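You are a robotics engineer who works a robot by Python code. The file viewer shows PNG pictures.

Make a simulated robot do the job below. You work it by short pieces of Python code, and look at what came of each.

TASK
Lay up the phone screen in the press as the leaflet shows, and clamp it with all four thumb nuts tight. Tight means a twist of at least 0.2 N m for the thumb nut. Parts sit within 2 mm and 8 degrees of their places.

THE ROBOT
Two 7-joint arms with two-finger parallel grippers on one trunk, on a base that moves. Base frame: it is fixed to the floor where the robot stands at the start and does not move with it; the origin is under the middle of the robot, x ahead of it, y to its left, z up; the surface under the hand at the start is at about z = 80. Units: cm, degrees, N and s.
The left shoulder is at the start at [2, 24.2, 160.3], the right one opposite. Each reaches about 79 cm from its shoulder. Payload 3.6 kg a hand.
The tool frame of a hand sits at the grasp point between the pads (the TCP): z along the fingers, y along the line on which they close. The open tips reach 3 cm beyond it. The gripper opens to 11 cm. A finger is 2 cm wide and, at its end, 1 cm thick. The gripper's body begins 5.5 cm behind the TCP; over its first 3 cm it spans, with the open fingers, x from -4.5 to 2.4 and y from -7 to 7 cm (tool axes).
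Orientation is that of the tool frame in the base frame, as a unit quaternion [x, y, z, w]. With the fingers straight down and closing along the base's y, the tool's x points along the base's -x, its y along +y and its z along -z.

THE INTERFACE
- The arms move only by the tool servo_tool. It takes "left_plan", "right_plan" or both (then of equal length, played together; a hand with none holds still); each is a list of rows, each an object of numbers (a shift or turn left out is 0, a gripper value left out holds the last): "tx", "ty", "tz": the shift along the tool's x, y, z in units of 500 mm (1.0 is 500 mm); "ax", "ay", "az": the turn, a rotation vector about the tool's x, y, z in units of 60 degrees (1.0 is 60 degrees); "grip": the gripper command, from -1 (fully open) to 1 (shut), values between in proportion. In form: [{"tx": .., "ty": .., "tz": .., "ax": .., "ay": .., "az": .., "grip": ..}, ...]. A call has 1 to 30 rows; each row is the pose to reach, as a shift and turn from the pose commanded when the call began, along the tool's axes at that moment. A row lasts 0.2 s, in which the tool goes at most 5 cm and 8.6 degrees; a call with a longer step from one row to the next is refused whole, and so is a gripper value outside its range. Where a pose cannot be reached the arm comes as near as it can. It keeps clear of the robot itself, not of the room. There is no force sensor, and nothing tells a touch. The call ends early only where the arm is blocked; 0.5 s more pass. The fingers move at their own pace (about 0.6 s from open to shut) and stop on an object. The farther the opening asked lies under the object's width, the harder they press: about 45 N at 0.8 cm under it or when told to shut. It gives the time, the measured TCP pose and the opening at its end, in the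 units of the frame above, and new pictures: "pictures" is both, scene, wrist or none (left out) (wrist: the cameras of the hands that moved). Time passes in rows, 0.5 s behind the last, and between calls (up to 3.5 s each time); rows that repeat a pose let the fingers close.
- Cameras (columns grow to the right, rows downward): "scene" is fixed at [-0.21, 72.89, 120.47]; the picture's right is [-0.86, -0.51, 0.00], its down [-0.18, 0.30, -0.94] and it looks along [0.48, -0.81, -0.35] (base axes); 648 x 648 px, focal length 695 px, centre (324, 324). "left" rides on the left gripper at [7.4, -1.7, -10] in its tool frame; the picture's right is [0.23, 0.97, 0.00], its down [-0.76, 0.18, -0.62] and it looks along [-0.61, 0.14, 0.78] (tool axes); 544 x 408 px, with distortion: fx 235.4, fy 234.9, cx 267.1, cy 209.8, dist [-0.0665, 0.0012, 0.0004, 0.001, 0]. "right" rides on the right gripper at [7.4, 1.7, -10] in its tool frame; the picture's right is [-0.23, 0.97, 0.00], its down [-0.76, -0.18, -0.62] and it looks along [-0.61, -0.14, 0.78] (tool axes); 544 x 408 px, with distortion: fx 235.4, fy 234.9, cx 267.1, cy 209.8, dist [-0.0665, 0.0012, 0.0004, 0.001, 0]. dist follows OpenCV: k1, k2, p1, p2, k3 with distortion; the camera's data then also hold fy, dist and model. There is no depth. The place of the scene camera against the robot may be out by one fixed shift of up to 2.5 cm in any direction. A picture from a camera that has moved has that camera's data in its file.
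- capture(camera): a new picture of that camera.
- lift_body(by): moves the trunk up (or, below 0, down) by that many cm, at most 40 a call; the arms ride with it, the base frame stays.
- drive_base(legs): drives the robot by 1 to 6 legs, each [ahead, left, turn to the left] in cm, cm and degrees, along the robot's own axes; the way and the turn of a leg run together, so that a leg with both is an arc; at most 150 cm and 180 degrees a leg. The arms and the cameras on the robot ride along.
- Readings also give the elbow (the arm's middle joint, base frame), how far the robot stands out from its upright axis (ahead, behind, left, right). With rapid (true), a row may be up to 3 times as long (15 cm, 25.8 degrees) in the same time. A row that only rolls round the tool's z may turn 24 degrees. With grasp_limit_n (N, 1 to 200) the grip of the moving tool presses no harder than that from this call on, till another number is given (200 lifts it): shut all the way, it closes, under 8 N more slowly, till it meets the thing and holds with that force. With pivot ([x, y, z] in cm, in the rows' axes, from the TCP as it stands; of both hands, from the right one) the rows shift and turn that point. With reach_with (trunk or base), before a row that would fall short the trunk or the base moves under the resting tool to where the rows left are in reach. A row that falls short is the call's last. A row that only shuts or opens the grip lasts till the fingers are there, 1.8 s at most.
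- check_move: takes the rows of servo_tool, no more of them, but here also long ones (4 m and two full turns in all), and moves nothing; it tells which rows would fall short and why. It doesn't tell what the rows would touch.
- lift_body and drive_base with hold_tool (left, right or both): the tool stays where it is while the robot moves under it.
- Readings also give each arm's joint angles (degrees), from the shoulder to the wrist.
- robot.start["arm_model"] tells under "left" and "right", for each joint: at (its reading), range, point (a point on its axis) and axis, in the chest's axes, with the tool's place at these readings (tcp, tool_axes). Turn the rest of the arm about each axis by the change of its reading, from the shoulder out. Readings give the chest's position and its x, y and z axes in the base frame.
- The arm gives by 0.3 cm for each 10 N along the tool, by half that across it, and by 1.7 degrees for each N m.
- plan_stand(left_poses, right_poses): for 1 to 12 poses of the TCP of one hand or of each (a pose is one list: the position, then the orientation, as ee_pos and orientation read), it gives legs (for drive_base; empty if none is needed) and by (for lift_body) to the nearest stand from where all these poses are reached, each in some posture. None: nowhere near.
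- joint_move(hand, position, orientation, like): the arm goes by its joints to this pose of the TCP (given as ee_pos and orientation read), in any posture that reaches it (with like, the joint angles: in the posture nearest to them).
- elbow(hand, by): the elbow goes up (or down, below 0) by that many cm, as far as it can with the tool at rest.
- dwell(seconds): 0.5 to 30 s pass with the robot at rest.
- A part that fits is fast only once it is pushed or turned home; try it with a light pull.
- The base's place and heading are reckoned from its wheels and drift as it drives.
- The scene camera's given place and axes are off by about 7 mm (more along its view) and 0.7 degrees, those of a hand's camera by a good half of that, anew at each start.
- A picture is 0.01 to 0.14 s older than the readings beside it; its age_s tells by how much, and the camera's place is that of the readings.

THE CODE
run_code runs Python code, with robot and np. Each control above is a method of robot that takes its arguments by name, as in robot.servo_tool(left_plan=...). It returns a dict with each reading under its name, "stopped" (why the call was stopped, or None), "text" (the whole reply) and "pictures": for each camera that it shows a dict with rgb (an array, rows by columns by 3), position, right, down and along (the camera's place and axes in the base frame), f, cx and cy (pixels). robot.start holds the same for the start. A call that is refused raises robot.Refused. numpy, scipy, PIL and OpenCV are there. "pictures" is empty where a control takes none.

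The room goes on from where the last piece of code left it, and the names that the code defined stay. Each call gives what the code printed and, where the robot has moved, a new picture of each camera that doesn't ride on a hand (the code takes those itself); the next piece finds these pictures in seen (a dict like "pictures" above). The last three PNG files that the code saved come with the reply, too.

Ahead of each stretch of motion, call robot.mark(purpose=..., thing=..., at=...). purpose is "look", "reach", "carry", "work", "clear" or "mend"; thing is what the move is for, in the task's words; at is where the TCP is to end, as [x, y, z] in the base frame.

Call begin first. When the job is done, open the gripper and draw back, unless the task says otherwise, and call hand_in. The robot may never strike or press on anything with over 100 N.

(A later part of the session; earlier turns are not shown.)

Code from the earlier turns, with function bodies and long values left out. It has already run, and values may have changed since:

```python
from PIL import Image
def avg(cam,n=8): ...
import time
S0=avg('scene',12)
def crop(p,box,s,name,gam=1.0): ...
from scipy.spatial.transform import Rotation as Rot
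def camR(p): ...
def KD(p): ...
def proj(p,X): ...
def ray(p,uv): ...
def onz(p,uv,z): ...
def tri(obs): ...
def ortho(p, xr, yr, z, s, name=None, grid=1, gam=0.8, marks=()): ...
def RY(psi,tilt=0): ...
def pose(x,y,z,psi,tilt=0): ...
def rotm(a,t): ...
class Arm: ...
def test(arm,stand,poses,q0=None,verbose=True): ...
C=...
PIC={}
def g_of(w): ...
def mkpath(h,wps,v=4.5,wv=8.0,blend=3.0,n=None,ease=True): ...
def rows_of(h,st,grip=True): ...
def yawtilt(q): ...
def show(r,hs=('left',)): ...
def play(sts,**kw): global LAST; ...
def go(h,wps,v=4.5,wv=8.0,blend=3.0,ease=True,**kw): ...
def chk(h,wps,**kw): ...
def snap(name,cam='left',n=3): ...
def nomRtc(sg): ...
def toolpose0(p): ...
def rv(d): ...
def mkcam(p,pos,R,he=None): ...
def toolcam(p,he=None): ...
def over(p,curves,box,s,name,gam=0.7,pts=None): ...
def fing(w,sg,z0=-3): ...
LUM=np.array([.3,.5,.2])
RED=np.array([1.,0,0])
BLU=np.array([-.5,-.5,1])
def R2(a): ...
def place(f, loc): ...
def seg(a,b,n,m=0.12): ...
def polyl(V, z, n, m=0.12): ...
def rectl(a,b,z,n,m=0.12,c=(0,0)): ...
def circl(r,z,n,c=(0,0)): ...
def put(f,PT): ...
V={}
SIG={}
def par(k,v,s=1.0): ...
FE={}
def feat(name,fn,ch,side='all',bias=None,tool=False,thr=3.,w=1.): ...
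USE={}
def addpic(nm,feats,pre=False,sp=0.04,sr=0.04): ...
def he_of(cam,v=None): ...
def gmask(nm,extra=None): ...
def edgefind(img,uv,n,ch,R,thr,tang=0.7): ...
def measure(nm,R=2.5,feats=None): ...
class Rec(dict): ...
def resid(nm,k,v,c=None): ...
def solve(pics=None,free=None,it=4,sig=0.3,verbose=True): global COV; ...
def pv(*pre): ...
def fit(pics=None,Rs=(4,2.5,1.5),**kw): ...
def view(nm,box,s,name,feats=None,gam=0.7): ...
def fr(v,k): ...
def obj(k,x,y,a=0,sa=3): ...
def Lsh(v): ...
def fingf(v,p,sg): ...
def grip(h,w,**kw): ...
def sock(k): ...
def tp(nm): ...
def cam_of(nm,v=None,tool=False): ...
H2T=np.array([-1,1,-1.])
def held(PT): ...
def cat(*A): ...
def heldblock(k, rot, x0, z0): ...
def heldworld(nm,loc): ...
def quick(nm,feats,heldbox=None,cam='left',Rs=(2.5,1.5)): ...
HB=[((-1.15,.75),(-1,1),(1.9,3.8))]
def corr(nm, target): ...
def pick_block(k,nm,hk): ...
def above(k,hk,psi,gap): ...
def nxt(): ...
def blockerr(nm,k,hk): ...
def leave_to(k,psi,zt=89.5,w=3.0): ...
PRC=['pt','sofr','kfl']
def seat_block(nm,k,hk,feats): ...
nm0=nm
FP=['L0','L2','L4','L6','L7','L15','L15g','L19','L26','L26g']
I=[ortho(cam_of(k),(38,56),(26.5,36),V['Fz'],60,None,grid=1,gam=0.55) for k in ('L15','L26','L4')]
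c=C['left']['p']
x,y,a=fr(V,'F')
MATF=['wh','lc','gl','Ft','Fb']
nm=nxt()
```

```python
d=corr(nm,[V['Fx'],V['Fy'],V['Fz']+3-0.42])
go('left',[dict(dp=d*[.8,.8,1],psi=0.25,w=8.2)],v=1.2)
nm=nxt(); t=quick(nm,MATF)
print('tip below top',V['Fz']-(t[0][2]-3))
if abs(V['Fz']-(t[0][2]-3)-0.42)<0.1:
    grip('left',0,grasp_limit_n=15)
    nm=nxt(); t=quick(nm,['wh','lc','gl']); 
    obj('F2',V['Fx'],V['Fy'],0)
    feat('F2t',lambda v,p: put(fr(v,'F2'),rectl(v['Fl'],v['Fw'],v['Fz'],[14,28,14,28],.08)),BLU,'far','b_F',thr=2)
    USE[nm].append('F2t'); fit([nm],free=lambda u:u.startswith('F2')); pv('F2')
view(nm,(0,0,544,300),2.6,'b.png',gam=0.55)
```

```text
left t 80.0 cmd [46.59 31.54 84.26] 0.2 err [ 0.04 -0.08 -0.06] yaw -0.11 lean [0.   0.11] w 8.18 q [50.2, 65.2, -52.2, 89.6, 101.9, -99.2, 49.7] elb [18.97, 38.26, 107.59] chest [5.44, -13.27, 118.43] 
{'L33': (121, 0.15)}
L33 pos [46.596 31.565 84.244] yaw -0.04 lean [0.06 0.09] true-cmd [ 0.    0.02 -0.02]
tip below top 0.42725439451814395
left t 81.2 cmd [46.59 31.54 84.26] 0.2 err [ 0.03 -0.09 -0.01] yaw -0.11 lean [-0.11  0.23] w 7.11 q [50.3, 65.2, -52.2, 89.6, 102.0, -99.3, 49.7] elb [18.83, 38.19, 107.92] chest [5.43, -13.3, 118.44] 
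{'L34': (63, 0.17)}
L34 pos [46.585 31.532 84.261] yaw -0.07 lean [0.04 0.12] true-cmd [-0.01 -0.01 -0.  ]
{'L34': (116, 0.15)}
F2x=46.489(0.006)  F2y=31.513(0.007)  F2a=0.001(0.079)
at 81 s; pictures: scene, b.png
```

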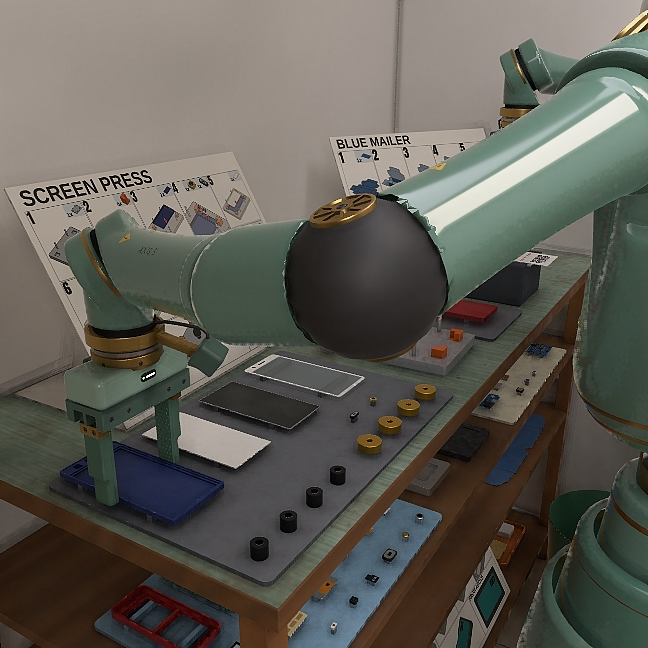

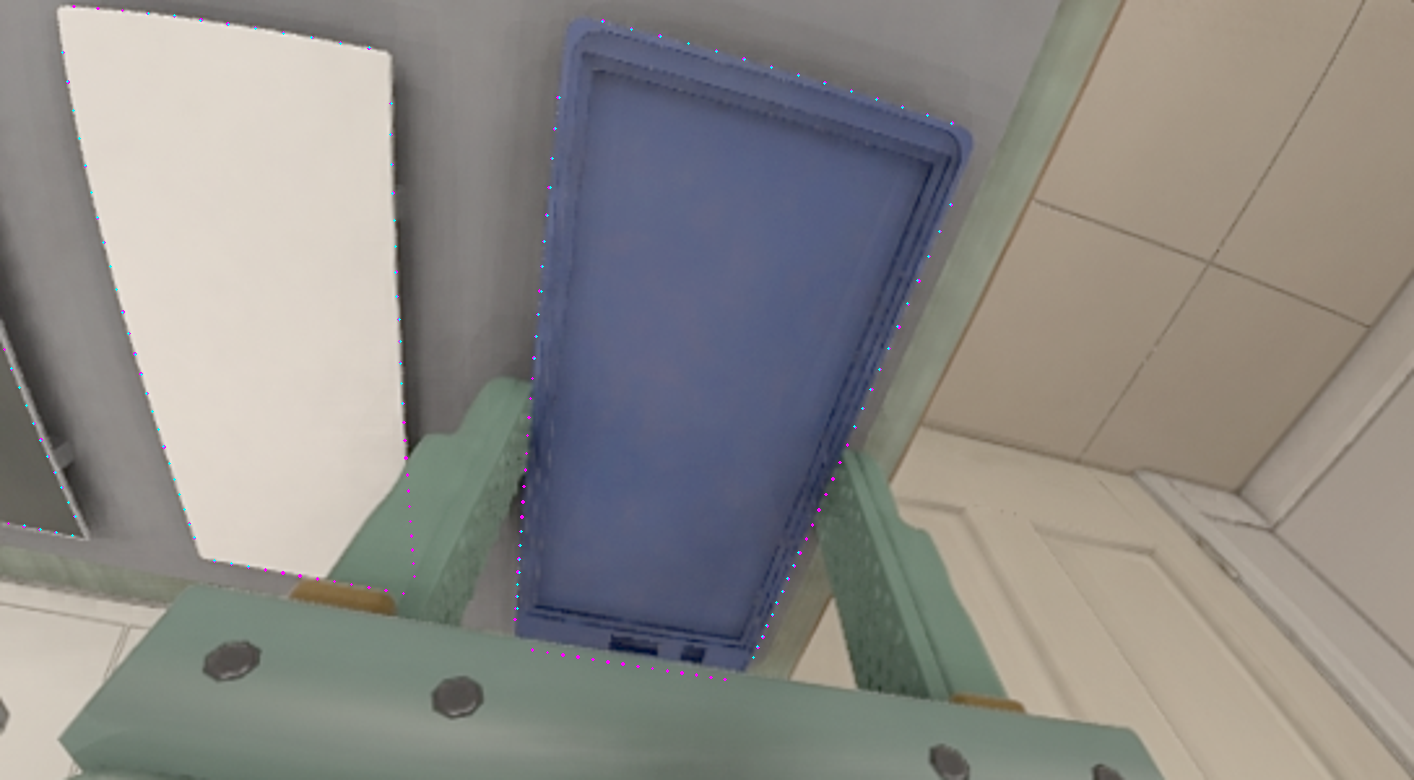

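```python
def heldpose(v,k,PT):
    Rm=rv([v[k+'r'],v[k+'p'],0])@rv([0,0,v[k+'a']]); o=np.array([v[k+'x'],v[k+'y'],v[k+'z']])
    return held((PT[0]@Rm.T+o,PT[1]@Rm.T))
def inhand(k,nm,X,yaw,sx=0.05):
    c=cam_of(nm); Rh=c['tR']*H2T; loc=Rh.T@(np.array(X)-c['tp']); e=np.degrees(Rot.from_matrix(Rh.T@rv([0,0,yaw])).as_rotvec())
    for s,x,sg in zip('xyzrpa',[*loc,*e],[sx,0.03,0.02,0.1,0.3,0.2]): par(k+s,x,sg)
    print('in hand',loc.round(3),e.round(2))
def heldW(nm,k,loc):
    c=cam_of(nm); P_=heldpose(V,k,(np.atleast_2d(loc).astype(float),np.zeros((1,3))))[0]; return c['tp']+P_@c['tR'].T
inhand('hF',nm,[V['F2x'],V['F2y'],V['Fz']],V['F2a'])
def frame_edges(v):
    a,b=v['Fl']/2,v['Fw']/2
    return cat(seg((-a,b,0),(-a,-b,0),14,.1),seg((-a,-b,0),(-1.6,-b,0),14,.08),seg((-1.6,b,0),(-a,b,0),14,.08),seg((6.5,b,0),(2.8,b,0),8,.05))
feat('hF',lambda v,p: heldpose(v,'hF',frame_edges(v)),BLU,'all','b_F',tool=True,thr=2)
def pl(x,y,z=0): return place(fr(V,'p'),np.array([[x,y,V['pz']+z]],float))[0]
o=R2(V['pa'])@[V['hFx'],V['hFy']]; t=pl(0,0,1.2+0.7+V['Fh'])-[o[0],o[1],V['hFz']]
robot.mark(purpose='carry',thing='phone frame',at=[t[0],t[1],t[2]-1.9])
go('left',[dict(dp=[0,0,5.8],v=2.5),dict(p=[t[0],t[1],90.3],psi=V['pa']-V['hFa']),dict(p=t,v=1.5)],blend=2.0,v=4)
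obj('kfr',*sock('fr')[:2],V['pa']+180,2)
feat('kfr',lambda v,p: put(fr(v,'kfr'),polyl(Lsh(v),v['kz'],[3,3,3,7,7,3],.22)),RED,'all','b_k')
HF=[((-7.6,7.8),(-3.62,3.62),(2.55,3.2))]
nm=nxt(); snap(nm); PIC[nm]['held']=HF; addpic(nm,['pt','knl','knr','gl','hF']); fit([nm],free=lambda u:u.startswith((nm+'_','hF'))); pv('hF',nm); print(tp(nm))
view(nm,(0,0,544,300),2.6,'b.png',gam=0.6)
ortho(cam_of('R4'),(27,54),(-45,-21),81.6,40,'a.png')
```

```text
in hand [-0.097 -0.024 -2.59 ] [-0.12  0.04  0.07]
left t 85.0 cmd [ 41.42 -15.83  86.53] 3.0 err [-0.1  -0.25  0.12] yaw 2.75 lean [ 0.   -0.11] w 7.11 q [69.6, 7.6, -79.7, 94.6, 102.6, -120.6, 126.6] elb [35.0, 11.94, 103.21] chest [5.41, -13.31, 118.33] 
{'L35': (159, 0.29)}
hFx=-0.093(0.006)  hFy=-0.022(0.009)  hFz=-2.603(0.016)  hFr=-0.124(0.100)  hFp=-0.088(0.201)  hFa=0.044(0.088)
L35_0=-0.008(0.007)  L35_1=0.030(0.008)  L35_2=-0.006(0.011)  L35_3=0.012(0.033)  L35_4=0.002(0.038)  L35_5=0.002(0.030)
(array([ 41.35536107, -16.04703058,  86.65904632]), np.float64(2.726033442057385), array([0.15127306, 0.05598153]))
at 85 s; pictures: scene, b.png, a.png
```

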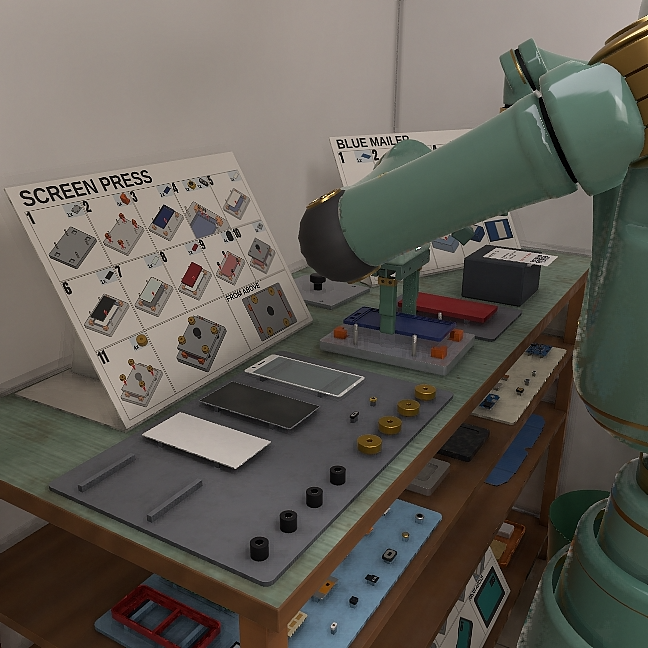

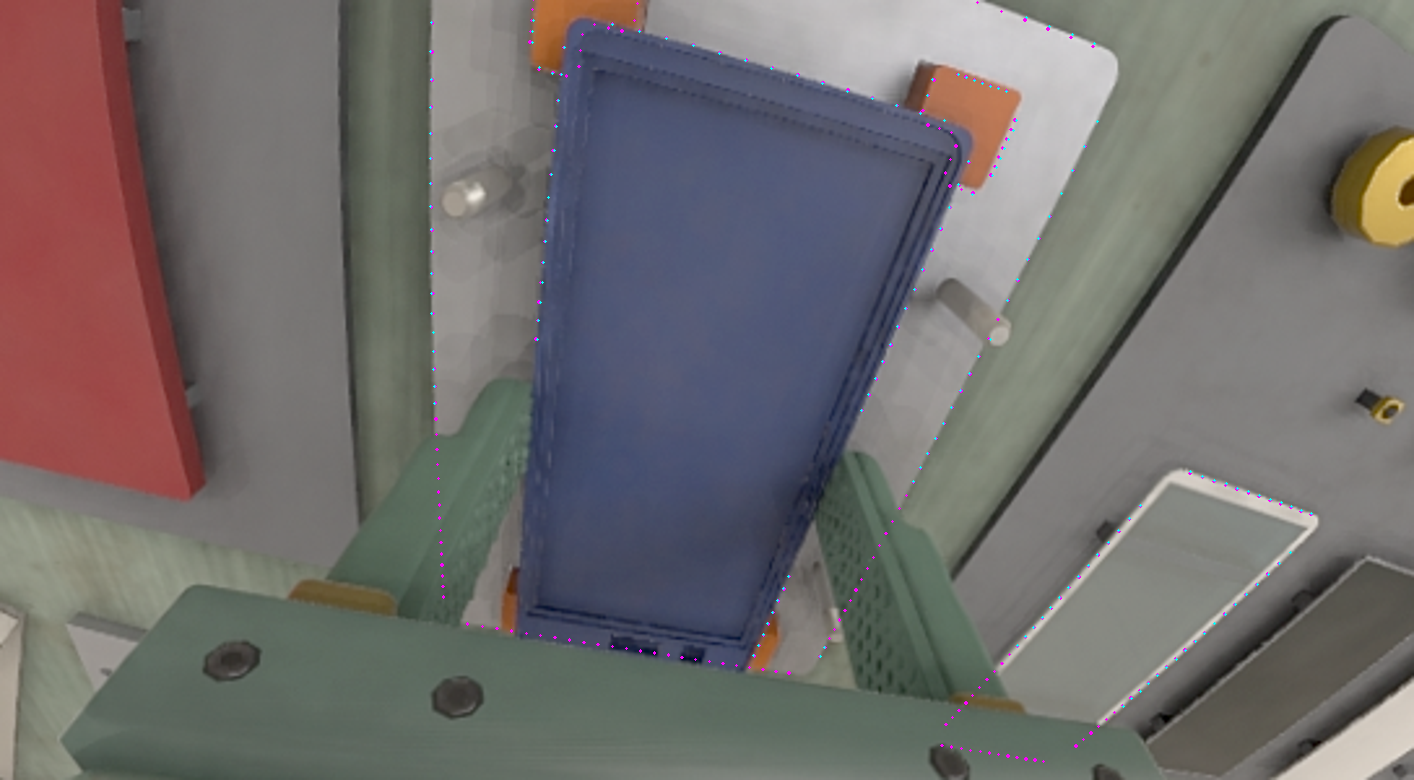

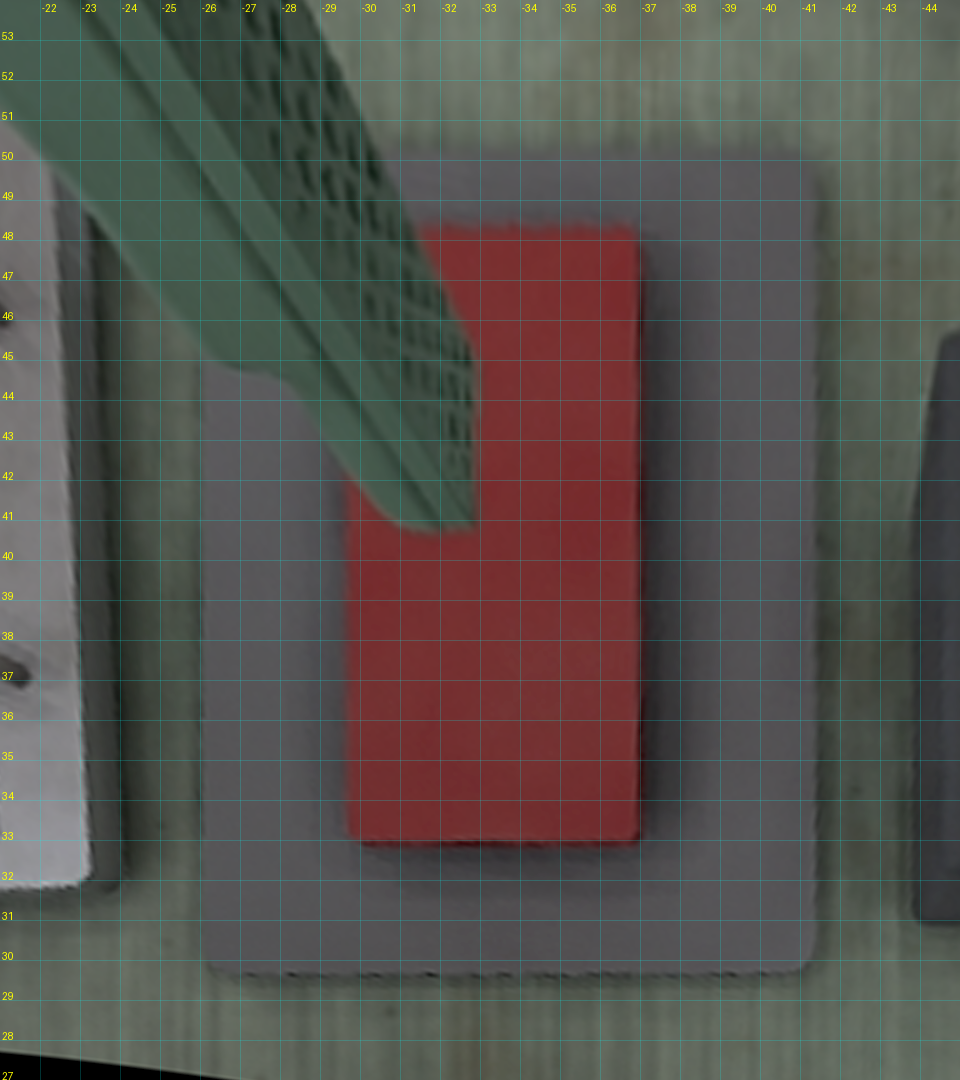

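```python
REDN=np.array([1,-.5,-.5])
obj('P',40.6,-33.3); par('Pl',15.1,.3); par('Pw',7.15,.3); par('Pz',81.8,.5); par('Ph',0.7,.3)
feat('Pt',lambda v,p: put(fr(v,'P'),rectl(v['Pl'],v['Pw'],v['Pz'],[14,28,14,28],.08)),REDN,'far','b_P',thr=3)
feat('Pb',lambda v,p: put(fr(v,'P'),rectl(v['Pl'],v['Pw'],v['Pz']-v['Ph'],[14,28,14,28],.08)),REDN,'near','b_P',thr=3)
FE['pt']['side']='far'
feat('ptn',lambda v,p: put(fr(v,'p'),rectl(v['pl']+2*v['pe'],v['pw']+2*v['pe'],v['pz'],[24,36,24,36],.06)),LUM,'near',bias='b_pn',thr=3); par('pe',0,0.05)
for k in USE:
    if 'pt' in USE[k] and 'ptn' not in USE[k]: USE[k].append('ptn')
PP=['R0','R4','L16','L17','L18','L27','L28','L29','L30','L31','L35']
for k in PP: USE[k]+=['Pt','Pb']
for R in (5,3):
    for k in PP: measure(k,R,['Pt','Pb'])
    solve(PP,free=lambda u:u.startswith(('P','b_P')),verbose=False)
for k in ('L20','L21','L22','L23','L24','L25'):
    for f in ('knl','knr'):
        if f not in USE[k] and f=='knr': USE[k].append(f)
USE['L35']+=['n3t']
t0=time.time(); fit(Rs=(2,1.5)); print(time.time()-t0)
pv('left','p','sx','sy','ss','P','knl','knr','kfl','kz','bl','b_','F','hF')
def loc_p(X): X=np.atleast_2d(X); return np.c_[(X[:,:2]-[V['px'],V['py']])@R2(V['pa']),X[:,2]-V['pz']]
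for k in ('knl','knr','kfl'): print(k,loc_p([V[k+'x'],V[k+'y'],V['kz']]).round(3))
def frame_err(nm,k,z):
    c=heldW(nm,k,[[0,0,z],[7.6,0,z],[-7.6,0,z],[0,3.6,z],[0,-3.6,z]]); L=loc_p(c)
    a=np.degrees(np.arctan2(L[1,1]-L[2,1],L[1,0]-L[2,0])); print(nm,'centre (press axes)',L[0].round(3),'yaw',round(a,2),'z far/near/left/right',L[1:,2].round(2)); return L[0],a
frame_err('L35','hF',-V['Fh'])
```

```text
{'L0': (837, 0.18), 'L1': (493, 0.16), 'L2': (558, 0.18), 'L3': (494, 0.16), 'L4': (609, 0.18), 'L5': (370, 0.15), 'L6': (436, 0.16), 'L7': (355, 0.29), 'R0': (485, 0.15), 'R4': (308, 0.15), 'L8': (162, 0.21), 'L9': (150, 0.21), 'L10': (111, 0.18), 'L11': (111, 0.19), 'L12': (110, 0.24), 'L13': (111, 0.16), 'L14': (110, 0.2), 'L15': (280, 0.22), 'L15g': (208, 0.17), 'L16': (216, 0.15), 'L17': (168, 0.13), 'L18': (152, 0.16), 'L19': (274, 0.21), 'L19g': (159, 0.15), 'L20': (147, 0.22), 'L21': (93, 0.19), 'L22': (89, 0.17), 'L23': (88, 0.17), 'L24': (86, 0.15), 'L25': (76, 0.16), 'L26': (310, 0.22), 'L26g': (209, 0.27), 'L27': (147, 0.13), 'L28': (100, 0.11), 'L29': (99, 0.13), 'L30': (98, 0.12), 'L31': (96, 0.13), 'L32': (213, 0.18), 'L33': (121, 0.14), 'L34': (116, 0.11), 'L35': (211, 0.18)}
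25.067603588104248
left0=-0.067(0.016)  left1=0.253(0.008)  left2=0.151(0.020)  left3=0.058(0.026)  left4=-0.187(0.059)  left5=0.026(0.024)  leftF=0.133(0.241)  leftU=-0.851(0.197)  leftV=-0.668(0.324)  leftK=-0.000(0.000)  leftA=-0.075(0.128)
pre0=-0.061(0.031)  pre1=0.135(0.034)  pre2=-0.032(0.030)  px=41.323(0.010)  py=-15.861(0.009)  pa=3.120(0.026)  pz=81.480(0.017)  pl=19.578(0.022)  pw=13.620(0.018)  pe=-0.010(0.013)
sx=7.603(0.006)
sy=3.633(0.004)
ss=1.875(0.011)
Px=40.502(0.015)  Py=-33.372(0.019)  Pa=-0.023(0.054)  Pl=15.123(0.034)  Pw=7.153(0.042)  Pz=81.927(0.029)  Ph=0.847(0.040)
knlx=33.592(0.012)  knly=-12.625(0.013)  knla=3.111(0.516)
knrx=33.858(0.016)  knry=-19.977(0.017)  knra=93.464(0.599)
kflx=48.727(0.015)  kfly=-11.767(0.014)  kfla=-87.005(0.494)
kz=82.653(0.019)
bls=1.802(0.006)  blz=82.112(0.018)  bln=0.887(0.003)  blh=1.736(0.012)
b_wh=0.070(0.071)  b_gl=0.134(0.151)  b_lc=-0.373(0.133)  b_n=0.296(0.096)  b_k=0.026(0.033)  b_k2=0.039(0.000)  b_s=-0.139(0.043)  b_nh=0.000(0.000)  b_p=0.013(0.085)  b_so=-0.044(0.059)  b_F=-0.262(0.073)  b_P=-0.207(0.120)  b_pn=-0.007(0.121)
Fx=46.517(0.017)  Fy=31.602(0.013)  Fa=-0.013(0.046)  Fl=15.225(0.026)  Fw=7.214(0.013)  Fz=81.677(0.020)  Fh=0.541(0.019)  F2x=46.488(0.021)  F2y=31.515(0.018)  F2a=-0.009(0.089)
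hFx=-0.102(0.013)  hFy=-0.019(0.009)  hFz=-2.596(0.017)  hFr=-0.120(0.100)  hFp=-0.004(0.212)  hFa=0.051(0.093)
knl [[-7.543  3.652  1.173]]
knr [[-7.678 -3.703  1.173]]
kfl [[7.616 3.686 1.173]]
L35 centre (press axes) [-0.039 -0.192  2.04 ] yaw -0.31 z far/near/left/right [2.06 2.02 2.03 2.05]
at 85 s; pictures: none, as the robot has not moved
```

```python
def step(e,a,z,h='left',g=1.0,v=0.5,tx=0,ty=0,**kw):
    d=R2(V['pa'])@(np.array([tx,ty])-e[:2])*g
    return go(h,[dict(dp=[d[0],d[1],z-e[2]],psi=C[h]['psi']-a*g)],v=v,**kw)
PF=['pt','ptn','knl','knr','gl','Pt','Pb','n3t']
e,a=frame_err('L35','hF',-V['Fh']); step(e,a,1.45,g=0.85)
nm=nxt(); quick(nm,PF,HF); e,a=frame_err(nm,'hF',-V['Fh'])
view(nm,(180,0,420,110),6,'b.png',gam=0.6,feats=PF+['hF'])
```

```text
L35 centre (press axes) [-0.039 -0.192  2.04 ] yaw -0.31 z far/near/left/right [2.06 2.02 2.03 2.05]
left t 85.6 cmd [ 41.44 -15.67  85.94] 3.3 err [-0.09 -0.1   0.12] yaw 3.21 lean [ 0.   -0.11] w 7.11 q [68.7, 8.1, -79.7, 94.5, 101.4, -119.8, 126.0] elb [34.74, 12.36, 103.08] chest [5.39, -13.31, 118.34] 
{'L36': (150, 0.24)}
L36 pos [ 41.423 -15.712  86.017] yaw 3.28 lean [ 0.08 -0.08] true-cmd [-0.02 -0.04  0.08]
L36 centre (press axes) [0.01  0.118 1.399] yaw 0.21 z far/near/left/right [1.41 1.39 1.39 1.41]
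at 86 s; pictures: scene, b.png
```

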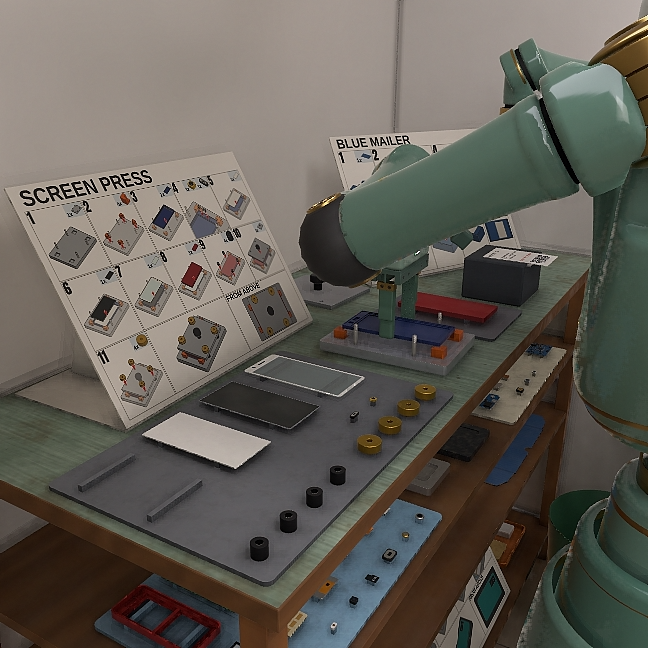

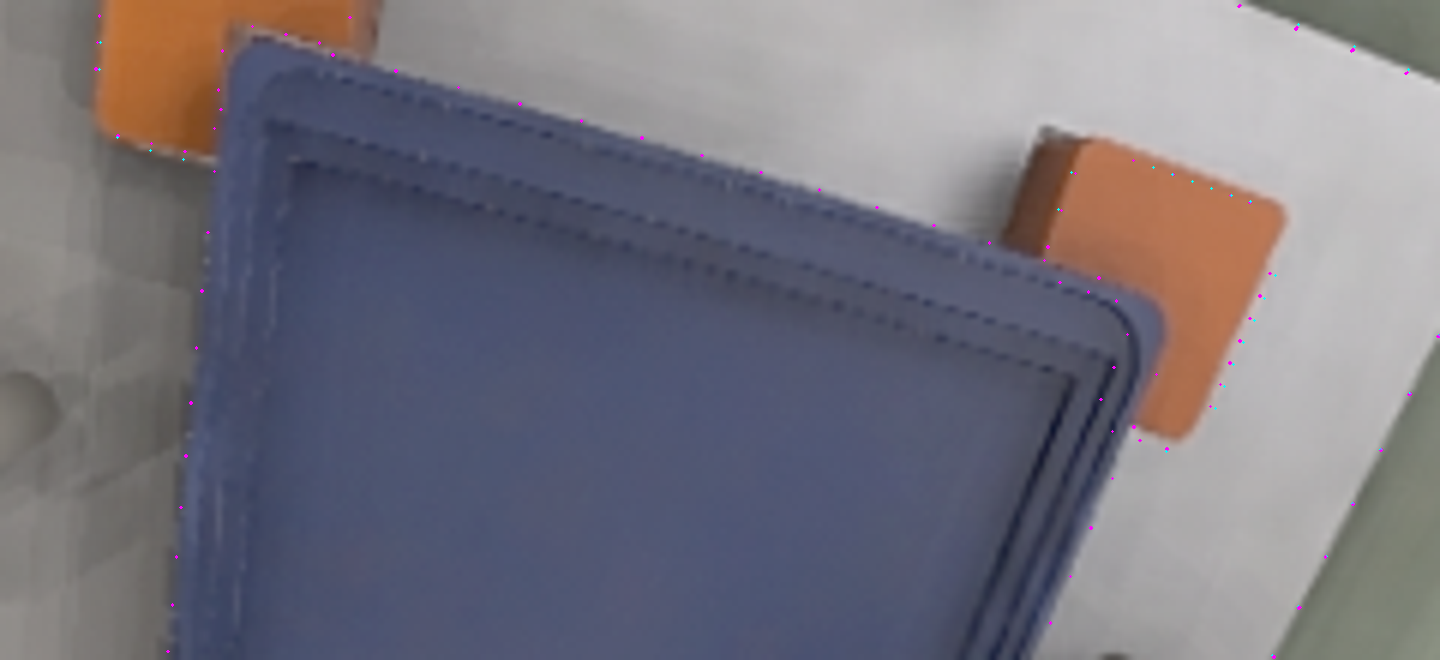

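```python
def refit_held(nm,k,extra=()):
    k2=k+nm
    for s,sg in zip('xyzrpa',[0.05,0.03,0.05,0.5,2.0,0.5]): par(k2+s,V[k+s],sg)
    return k2
robot.mark(purpose='carry',thing='phone frame',at=[41.42,-15.83,84.6])
d=R2(V['pa'])@np.array([-0.01,-0.09])
go('left',[dict(dp=[d[0],d[1],-0.1],psi=C['left']['psi']-0.12,blend=0.03),dict(dp=[0,0,-0.35])],v=0.15)
def frame_check(feats=PF):
    nm=nxt(); quick(nm,feats,HF); k2=refit_held(nm,'hF')
    feat(k2,lambda v,p,k2=k2: heldpose(v,k2,frame_edges(v)),BLU,'all','b_F',tool=True,thr=2); USE[nm].append(k2)
    fit([nm],Rs=(3,1.5),free=lambda u:u.startswith(k2),verbose=False) if False else fit([nm],Rs=(3,1.5),free=lambda u:u.startswith(k2)); pv(k2)
    e,a=frame_err(nm,k2,-V['Fh']); view(nm,(170,0,420,270),4.5,'b.png',gam=0.6,feats=feats+['hF']); return nm,e,a
nm,e,a=frame_check()
```

```text
left t 86.7 cmd [ 41.44 -15.76  85.49] 3.2 err [-0.19 -0.05  0.03] yaw 3.21 lean [0. 0.] w 7.11 q [68.2, 7.8, -79.9, 93.9, 100.5, -119.3, 125.5] elb [34.95, 12.22, 102.62] chest [5.4, -13.31, 118.34] 
{'L37': (136, 0.2)}
L37 pos [ 41.369 -15.876  85.51 ] yaw 3.28 lean [0.14 0.03] true-cmd [-0.07 -0.12  0.02]
{'L37': (186, 0.17)}
hFL37x=-0.103(0.006)  hFL37y=-0.020(0.013)  hFL37z=-2.596(0.030)  hFL37r=-0.122(0.472)  hFL37p=-0.103(0.346)  hFL37a=0.057(0.118)
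L37 centre (press axes) [-0.049 -0.037  0.893] yaw 0.22 z far/near/left/right [0.93 0.86 0.89 0.9 ]
at 87 s; pictures: scene, b.png
```

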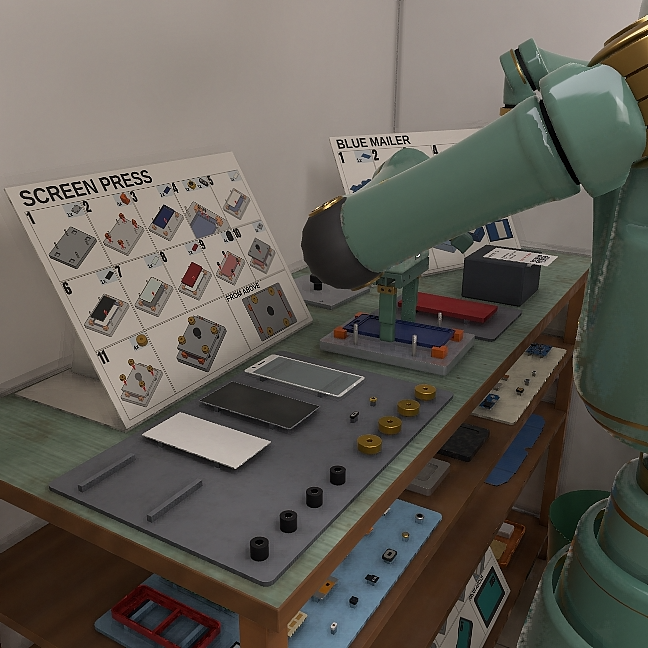

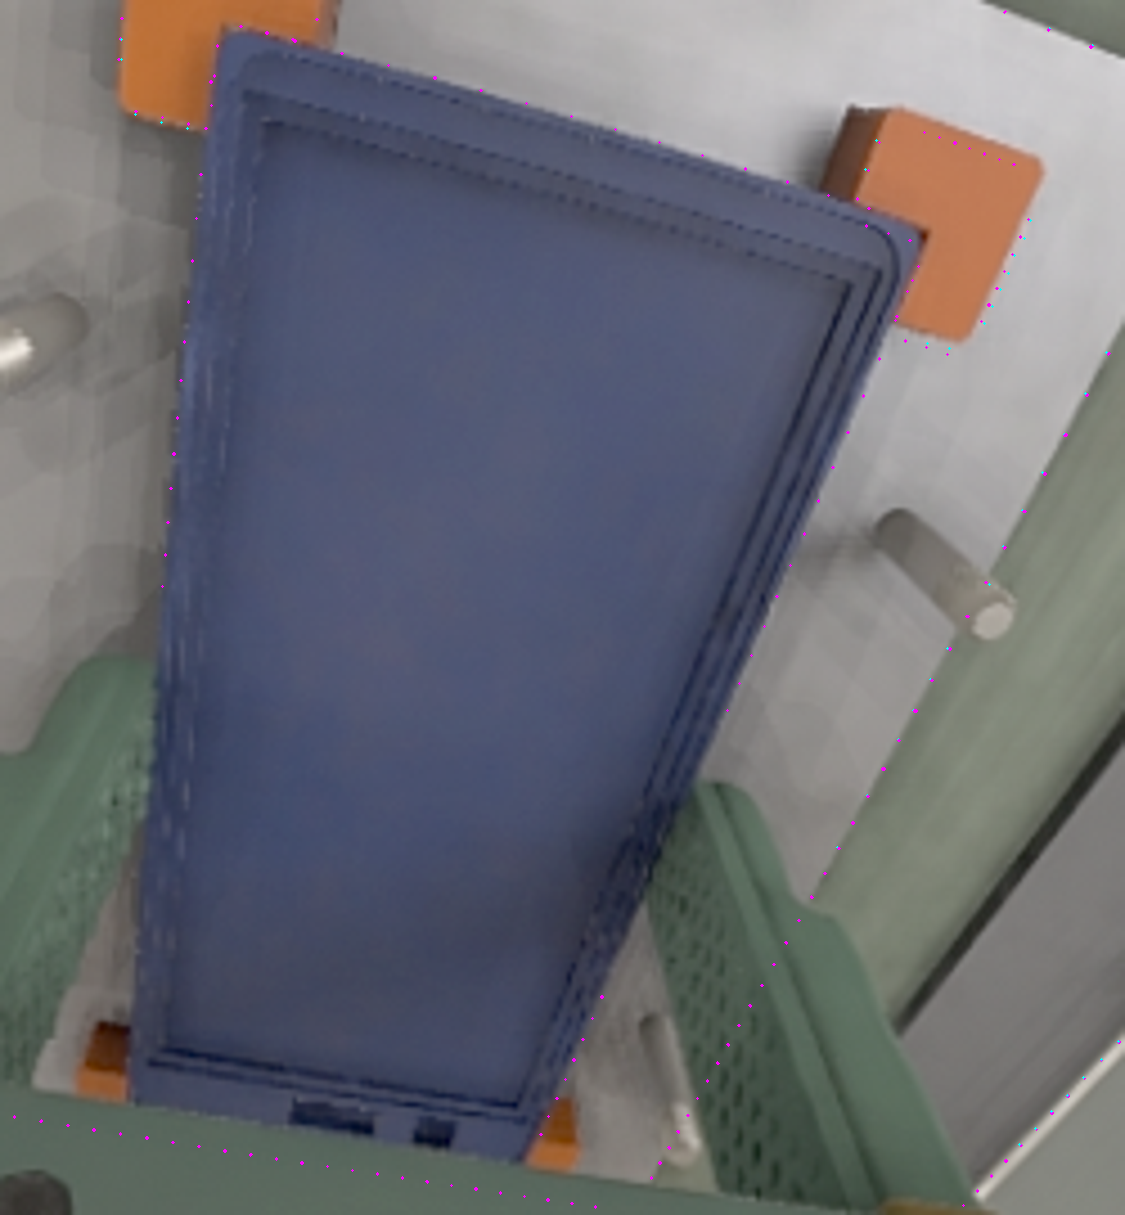

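```python
go('left',[dict(dp=[0.02,0.02,-1.15])],v=0.35)
nm,e,a=frame_check()
```

```text
left t 87.9 cmd [ 41.46 -15.74  84.34] 3.2 err [-0.02 -0.1   0.29] yaw 3.32 lean [0.23 0.12] w 7.11 q [67.1, 7.6, -80.1, 93.1, 98.7, -118.4, 124.3] elb [34.47, 12.36, 102.1] chest [5.36, -13.31, 118.36] 
{'L38': (118, 0.34)}
L38 pos [ 41.529 -15.854  84.641] yaw 3.2 lean [0.18 0.16] true-cmd [ 0.07 -0.11  0.3 ]
{'L38': (169, 0.26)}
hFL38x=-0.100(0.006)  hFL38y=-0.019(0.013)  hFL38z=-2.590(0.030)  hFL38r=-0.107(0.472)  hFL38p=0.081(0.352)  hFL38a=0.042(0.121)
L38 centre (press axes) [ 0.115 -0.016  0.03 ] yaw 0.13 z far/near/left/right [0.04 0.02 0.03 0.03]
at 88 s; pictures: scene, b.png
```

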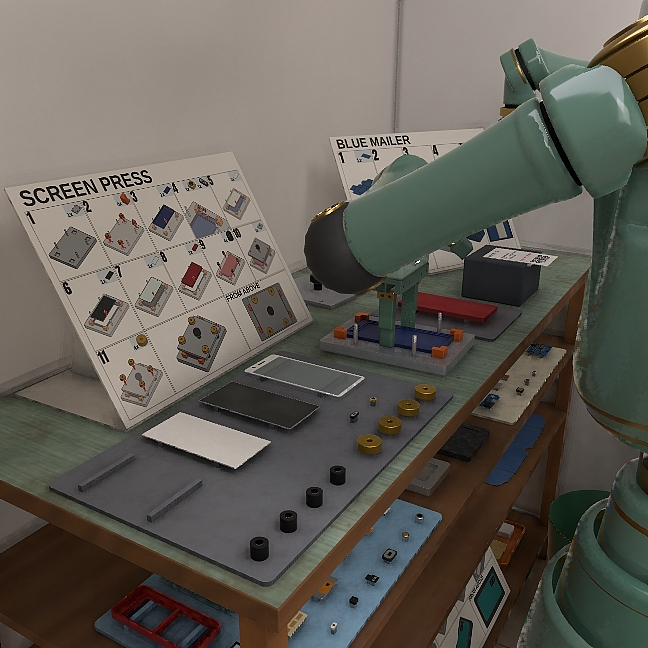

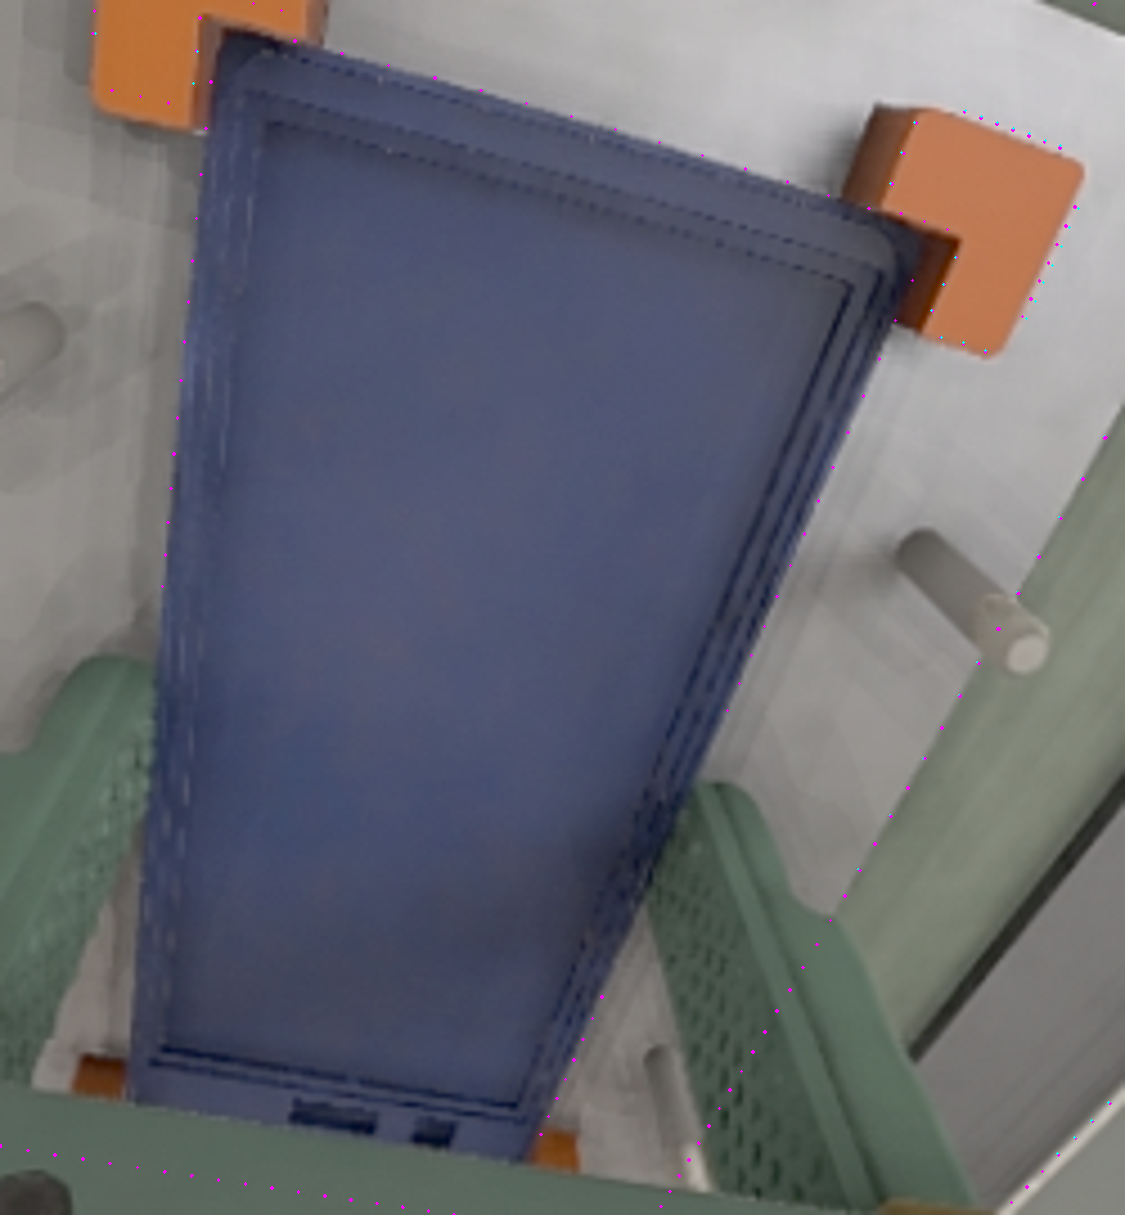

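```python
obj('knl2',V['knlx']-0.1,V['knly'],V['knla'],2)
feat('knl2',lambda v,p: put(fr(v,'knl2'),polyl(Lsh(v),v['kz'],[3,3,3,7,7,3],.22)),RED,'all','b_k')
for k in ('L35','L36','L37','L38'):
    USE[k]=[f for f in USE[k] if f!='knl']
    for i in range(6): V[f'{k}_{i}']=0
    fit([k],Rs=(5,3,1.5),free=lambda u:u.startswith(k+'_')); print(tp(k)[0].round(3),tp(k)[0]-PIC[k]['tp0'][0])
    USE[k].append('knl2'); fit([k],Rs=(4,1.5),free=lambda u:u.startswith('knl2')); print(loc_p([V['knl2x'],V['knl2y'],V['kz']]).round(3)); frame_err(k,'hF',-V['Fh'])
view('L38',(0,0,544,300),2.6,'b.png',gam=0.6)
```

```text
{'L35': (195, 0.15)}
[ 41.393 -16.027  86.66 ] [ 0.02942402  0.05010877 -0.00554368]
{'L35': (212, 0.15)}
[[-7.676  3.695  1.173]]
L35 centre (press axes) [-0.032 -0.188  2.043] yaw -0.32 z far/near/left/right [2.06 2.02 2.04 2.05]
{'L36': (134, 0.2)}
[ 41.423 -15.706  86.021] [-0.00113979  0.00510253 -0.00433736]
{'L36': (151, 0.19)}
[[-7.68   3.695  1.173]]
L36 centre (press axes) [0.01  0.124 1.404] yaw 0.2 z far/near/left/right [1.41 1.4  1.39 1.42]
{'L37': (175, 0.14)}
[ 41.353 -15.86   85.523] [ 0.04774224 -0.06712839  0.02492137]
{'L37': (193, 0.15)}
[[-7.668  3.704  1.173]]
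L37 centre (press axes) [-0.065 -0.021  0.905] yaw 0.19 z far/near/left/right [0.92 0.89 0.9  0.91]
{'L38': (165, 0.16)}
[ 41.369 -15.848  84.653] [-0.14028676 -0.04055928  0.03145994]
{'L38': (187, 0.18)}
[[-7.718  3.69   1.173]]
L38 centre (press axes) [-0.043 -0.003  0.036] yaw 0.22 z far/near/left/right [0.07 0.01 0.04 0.04]
at 88 s; pictures: b.png
```

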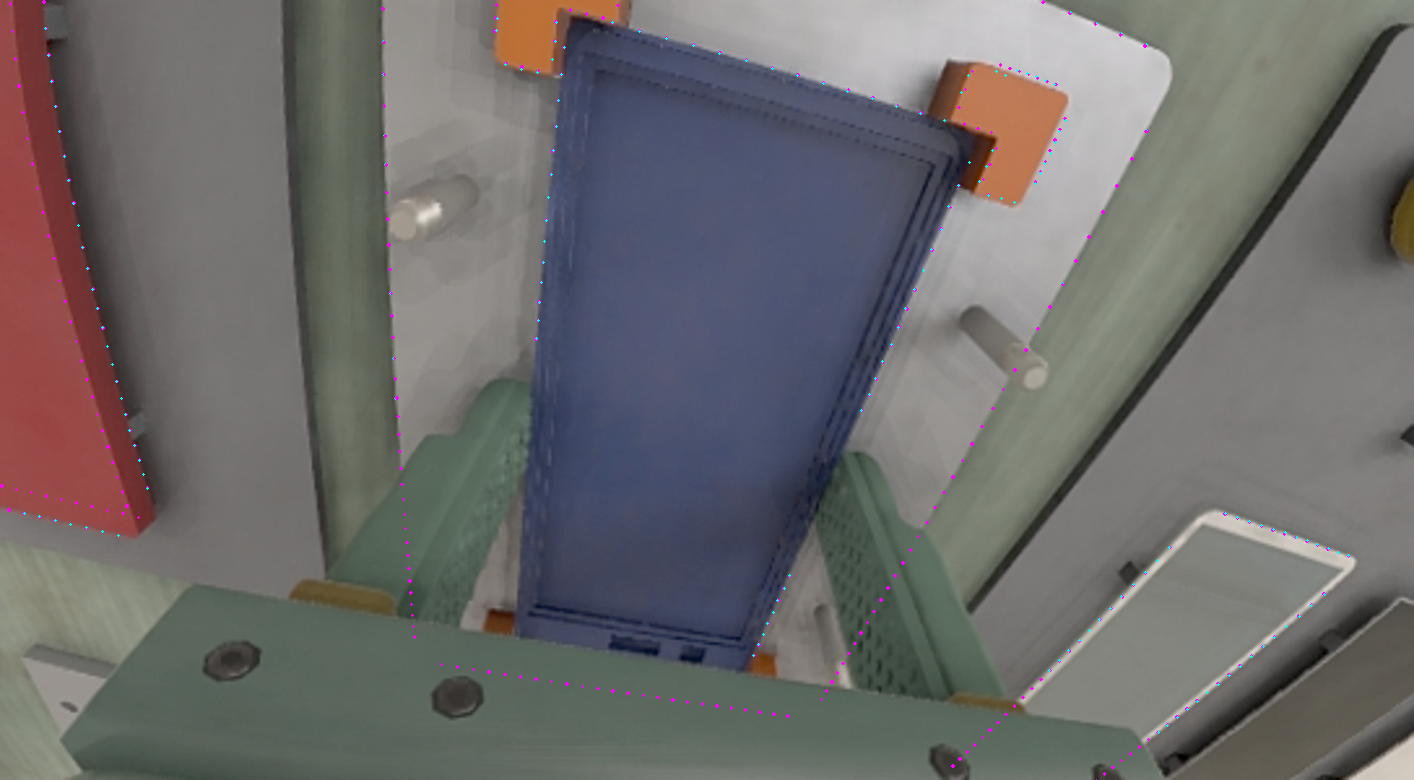

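```python
for nm_ in USE:
    for i in range(6): SIG[f'{nm_}_{i}']=0.08 if i<3 else 0.06
_addpic=addpic
def addpic(nm,feats,pre=False,sp=0.08,sr=0.06): _addpic(nm,feats,pre,sp,sr)
for k in ('L35','L36','L37','L38'): USE[k]=[f if f!='knl2' else 'knl' for f in USE[k]]
V['knlx']=0.5*(V['knlx']+V['knl2x'])
fit(Rs=(3.5,2.5,1.5))
pv('left','p','sx','sy','ss','P','knl','knr','kfl','kz','bl','F','wh','gl','lc')
for k in ('knl','knr','kfl'): print(k,loc_p([V[k+'x'],V[k+'y'],V['kz']]).round(3))
for nm_ in USE: print(nm_,np.round([V[f'{nm_}_{i}'] for i in range(6)],2),end='; ')
```

```text
{'L0': (836, 0.17), 'L1': (493, 0.15), 'L2': (558, 0.18), 'L3': (494, 0.15), 'L4': (611, 0.19), 'L5': (371, 0.15), 'L6': (436, 0.16), 'L7': (355, 0.28), 'R0': (485, 0.15), 'R4': (309, 0.16), 'L8': (162, 0.21), 'L9': (149, 0.21), 'L10': (112, 0.15), 'L11': (110, 0.16), 'L12': (109, 0.2), 'L13': (113, 0.16), 'L14': (111, 0.17), 'L15': (280, 0.2), 'L15g': (208, 0.17), 'L16': (216, 0.16), 'L17': (168, 0.14), 'L18': (152, 0.16), 'L19': (273, 0.21), 'L19g': (159, 0.16), 'L20': (148, 0.19), 'L21': (93, 0.17), 'L22': (90, 0.19), 'L23': (87, 0.15), 'L24': (84, 0.14), 'L25': (76, 0.15), 'L26': (310, 0.21), 'L26g': (208, 0.25), 'L27': (147, 0.12), 'L28': (99, 0.11), 'L29': (99, 0.14), 'L30': (98, 0.12), 'L31': (96, 0.13), 'L32': (213, 0.16), 'L33': (122, 0.14), 'L34': (116, 0.1), 'L35': (209, 0.15), 'L36': (149, 0.19), 'L37': (193, 0.13), 'L38': (183, 0.17)}
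left0=-0.073(0.018)  left1=0.248(0.009)  left2=0.173(0.025)  left3=0.056(0.030)  left4=-0.239(0.076)  left5=0.009(0.031)  leftF=0.213(0.325)  leftU=-0.909(0.202)  leftV=-0.559(0.413)  leftK=-0.000(0.000)  leftA=0.037(0.144)
pre0=-0.085(0.054)  pre1=0.129(0.057)  pre2=-0.034(0.041)  px=41.338(0.016)  py=-15.860(0.015)  pa=3.139(0.033)  pz=81.470(0.022)  pl=19.554(0.025)  pw=13.579(0.019)  pe=0.004(0.012)
sx=7.608(0.008)
sy=3.629(0.005)
ss=1.870(0.011)
Px=40.527(0.022)  Py=-33.351(0.027)  Pa=0.043(0.053)  Pl=15.092(0.034)  Pw=7.096(0.038)  Pz=81.949(0.033)  Ph=0.912(0.035)
knlx=33.554(0.016)  knly=-12.647(0.017)  knla=3.656(0.358)  knl2x=33.416(0.000)  knl2y=-12.597(0.000)  knl2a=4.206(0.000)
knrx=33.924(0.018)  knry=-19.925(0.019)  knra=93.381(0.567)
kflx=48.707(0.021)  kfly=-11.806(0.018)  kfla=-86.938(0.497)
kz=82.697(0.022)
bls=1.809(0.005)  blz=82.096(0.022)  bln=0.883(0.003)  blh=1.726(0.012)
Fx=46.496(0.024)  Fy=31.590(0.023)  Fa=0.015(0.052)  Fl=15.195(0.026)  Fw=7.199(0.013)  Fz=81.673(0.024)  Fh=0.547(0.019)  F2x=46.465(0.027)  F2y=31.509(0.026)  F2a=0.013(0.098)
whx=46.507(0.022)  why=21.799(0.019)  wha=-0.007(0.056)  whl=13.025(0.026)  whw=6.211(0.015)  whz=81.229(0.022)
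glx=46.521(0.026)  gly=2.010(0.017)  gla=0.016(0.084)  gll=14.873(0.059)  glw=6.872(0.040)  glz=81.206(0.023)
lcx=46.500(0.021)  lcy=12.009(0.019)  lca=0.014(0.094)  lcl=13.174(0.040)  lcw=6.397(0.034)  lcz=81.222(0.024)
knl [[-7.596  3.635  1.227]]
knr [[-7.625 -3.653  1.227]]
kfl [[7.58  3.644 1.227]]
L0 [-0.02 -0.   -0.03 -0.02  0.02 -0.04]; L1 [-0.04 -0.02 -0.04 -0.02 -0.02  0.04]; L2 [-0.08 -0.08 -0.04 -0.08  0.01 -0.02]; L3 [-0.04 -0.    0.04 -0.   -0.02  0.02]; L4 [-0.01 -0.06  0.08 -0.01 -0.   -0.  ]; L5 [-0.04  0.02 -0.04 -0.02  0.01 -0.06]; L6 [-0.03  0.04 -0.04 -0.   -0.01 -0.05]; L7 [-0.05 -0.04  0.04  0.08 -0.02 -0.02]; R0 [ 0.05  0.03  0.    0.06 -0.02 -0.02]; R4 [-0.02  0.02 -0.04  0.01  0.02 -0.03]; L8 [ 0.04  0.02  0.    0.03 -0.01 -0.06]; L9 [ 0.02  0.02 -0.02  0.02  0.   -0.03]; L10 [ 0.04 -0.03 -0.05 -0.01 -0.01 -0.02]; L11 [ 0.03 -0.03 -0.04 -0.01 -0.01 -0.03]; L12 [ 0.    0.01 -0.02  0.02 -0.   -0.06]; L13 [ 0.09  0.11  0.02  0.   -0.   -0.01]; L14 [-0.05 -0.08  0.01 -0.02 -0.01 -0.01]; L15 [0.08 0.07 0.   0.   0.06 0.01]; L15g [-0.01  0.06 -0.   -0.02 -0.06 -0.1 ]; L16 [ 0.02 -0.02  0.02 -0.04  0.02  0.06]; L17 [-0.04  0.08  0.06 -0.    0.   -0.02]; L18 [ 0.03 -0.08  0.05 -0.1  -0.02 -0.03]; L19 [ 0.05 -0.    0.03  0.03 -0.02  0.08]; L19g [-0.06 -0.    0.05 -0.04  0.02  0.06]; L20 [ 0.02  0.04  0.03 -0.01  0.01  0.07]; L21 [0.06 0.04 0.04 0.01 0.01 0.04]; L22 [0.08 0.04 0.06 0.01 0.01 0.02]; L23 [-0.    0.08  0.03  0.01  0.01  0.01]; L24 [ 0.05 -0.05  0.01  0.01  0.01  0.02]; L25 [ 0.07  0.04  0.    0.01 -0.01  0.  ]; L26 [ 0.02 -0.17 -0.02 -0.    0.01 -0.01]; L26g [ 0.01 -0.08 -0.13  0.01  0.03 -0.06]; L27 [-0.    0.01 -0.07  0.03 -0.01 -0.03]; L28 [-0.03  0.01 -0.01 -0.01  0.    0.03]; L29 [-0.06  0.04 -0.03 -0.05 -0.01  0.06]; L30 [-0.03 -0.06 -0.04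 -0.03  0.03  0.01]; L31 [-0.02 -0.01  0.   -0.02 -0.01  0.06]; L32 [-0.1   0.02 -0.03 -0.    0.03  0.04]; L33 [-0.06  0.02  0.07 -0.    0.02 -0.02]; L34 [-0.06  0.01  0.06 -0.01  0.   -0.02]; L35 [ 0.08  0.06 -0.02 -0.01  0.02  0.06]; L36 [ 0.05  0.01 -0.02  0.1  -0.01 -0.06]; L37 [ 0.07 -0.06  0.02  0.01  0.   -0.05]; L38 [-0.13 -0.03  0.02 -0.    0.    0.  ];
at 88 s; pictures: none, as the robot has not moved
```

```python
def zoomat(nm,X,r,s,gam=0.6,curves=()):
    c=cam_of(nm) if PIC[nm]['cam']!='scene' else PIC[nm]; u,v=np.round(proj(c,np.array(X,float))).astype(int)
    return np.array(over(c,curves,(u-r,v-r,u+r,v+r),s,'tmp.png',gam))
def sheet(ims,nc,name):
    h,w=ims[0].shape[:2]; ims=list(ims)+[np.zeros_like(ims[0])]*(-len(ims)%nc)
    Image.fromarray(np.vstack([np.hstack(ims[i:i+nc]) for i in range(0,len(ims),nc)])).save(name)
names=['L4','L6','L7','L8','L35']
sheet([zoomat(k,[35.2,3.6,81.2],15,11) for k in names]+[zoomat(k,[35.2,8.5,81.2],17,11*15/17+1e-6)[:330,:330] for k in ['L4','L5','L6','L7','L26']],5,'a.png')
crop(S0,(340,388,388,430),24,'b.png',0.6)
sheet([np.array(ortho(cam_of(k),(51.5,54.6),(29.8,35.4),81.55,130,None,grid=0.5,gam=0.5)) for k in ('L15','L32','L33','L34')],2,'c.png')
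```

```text
at 88 s; pictures: a.png, b.png, c.png
```

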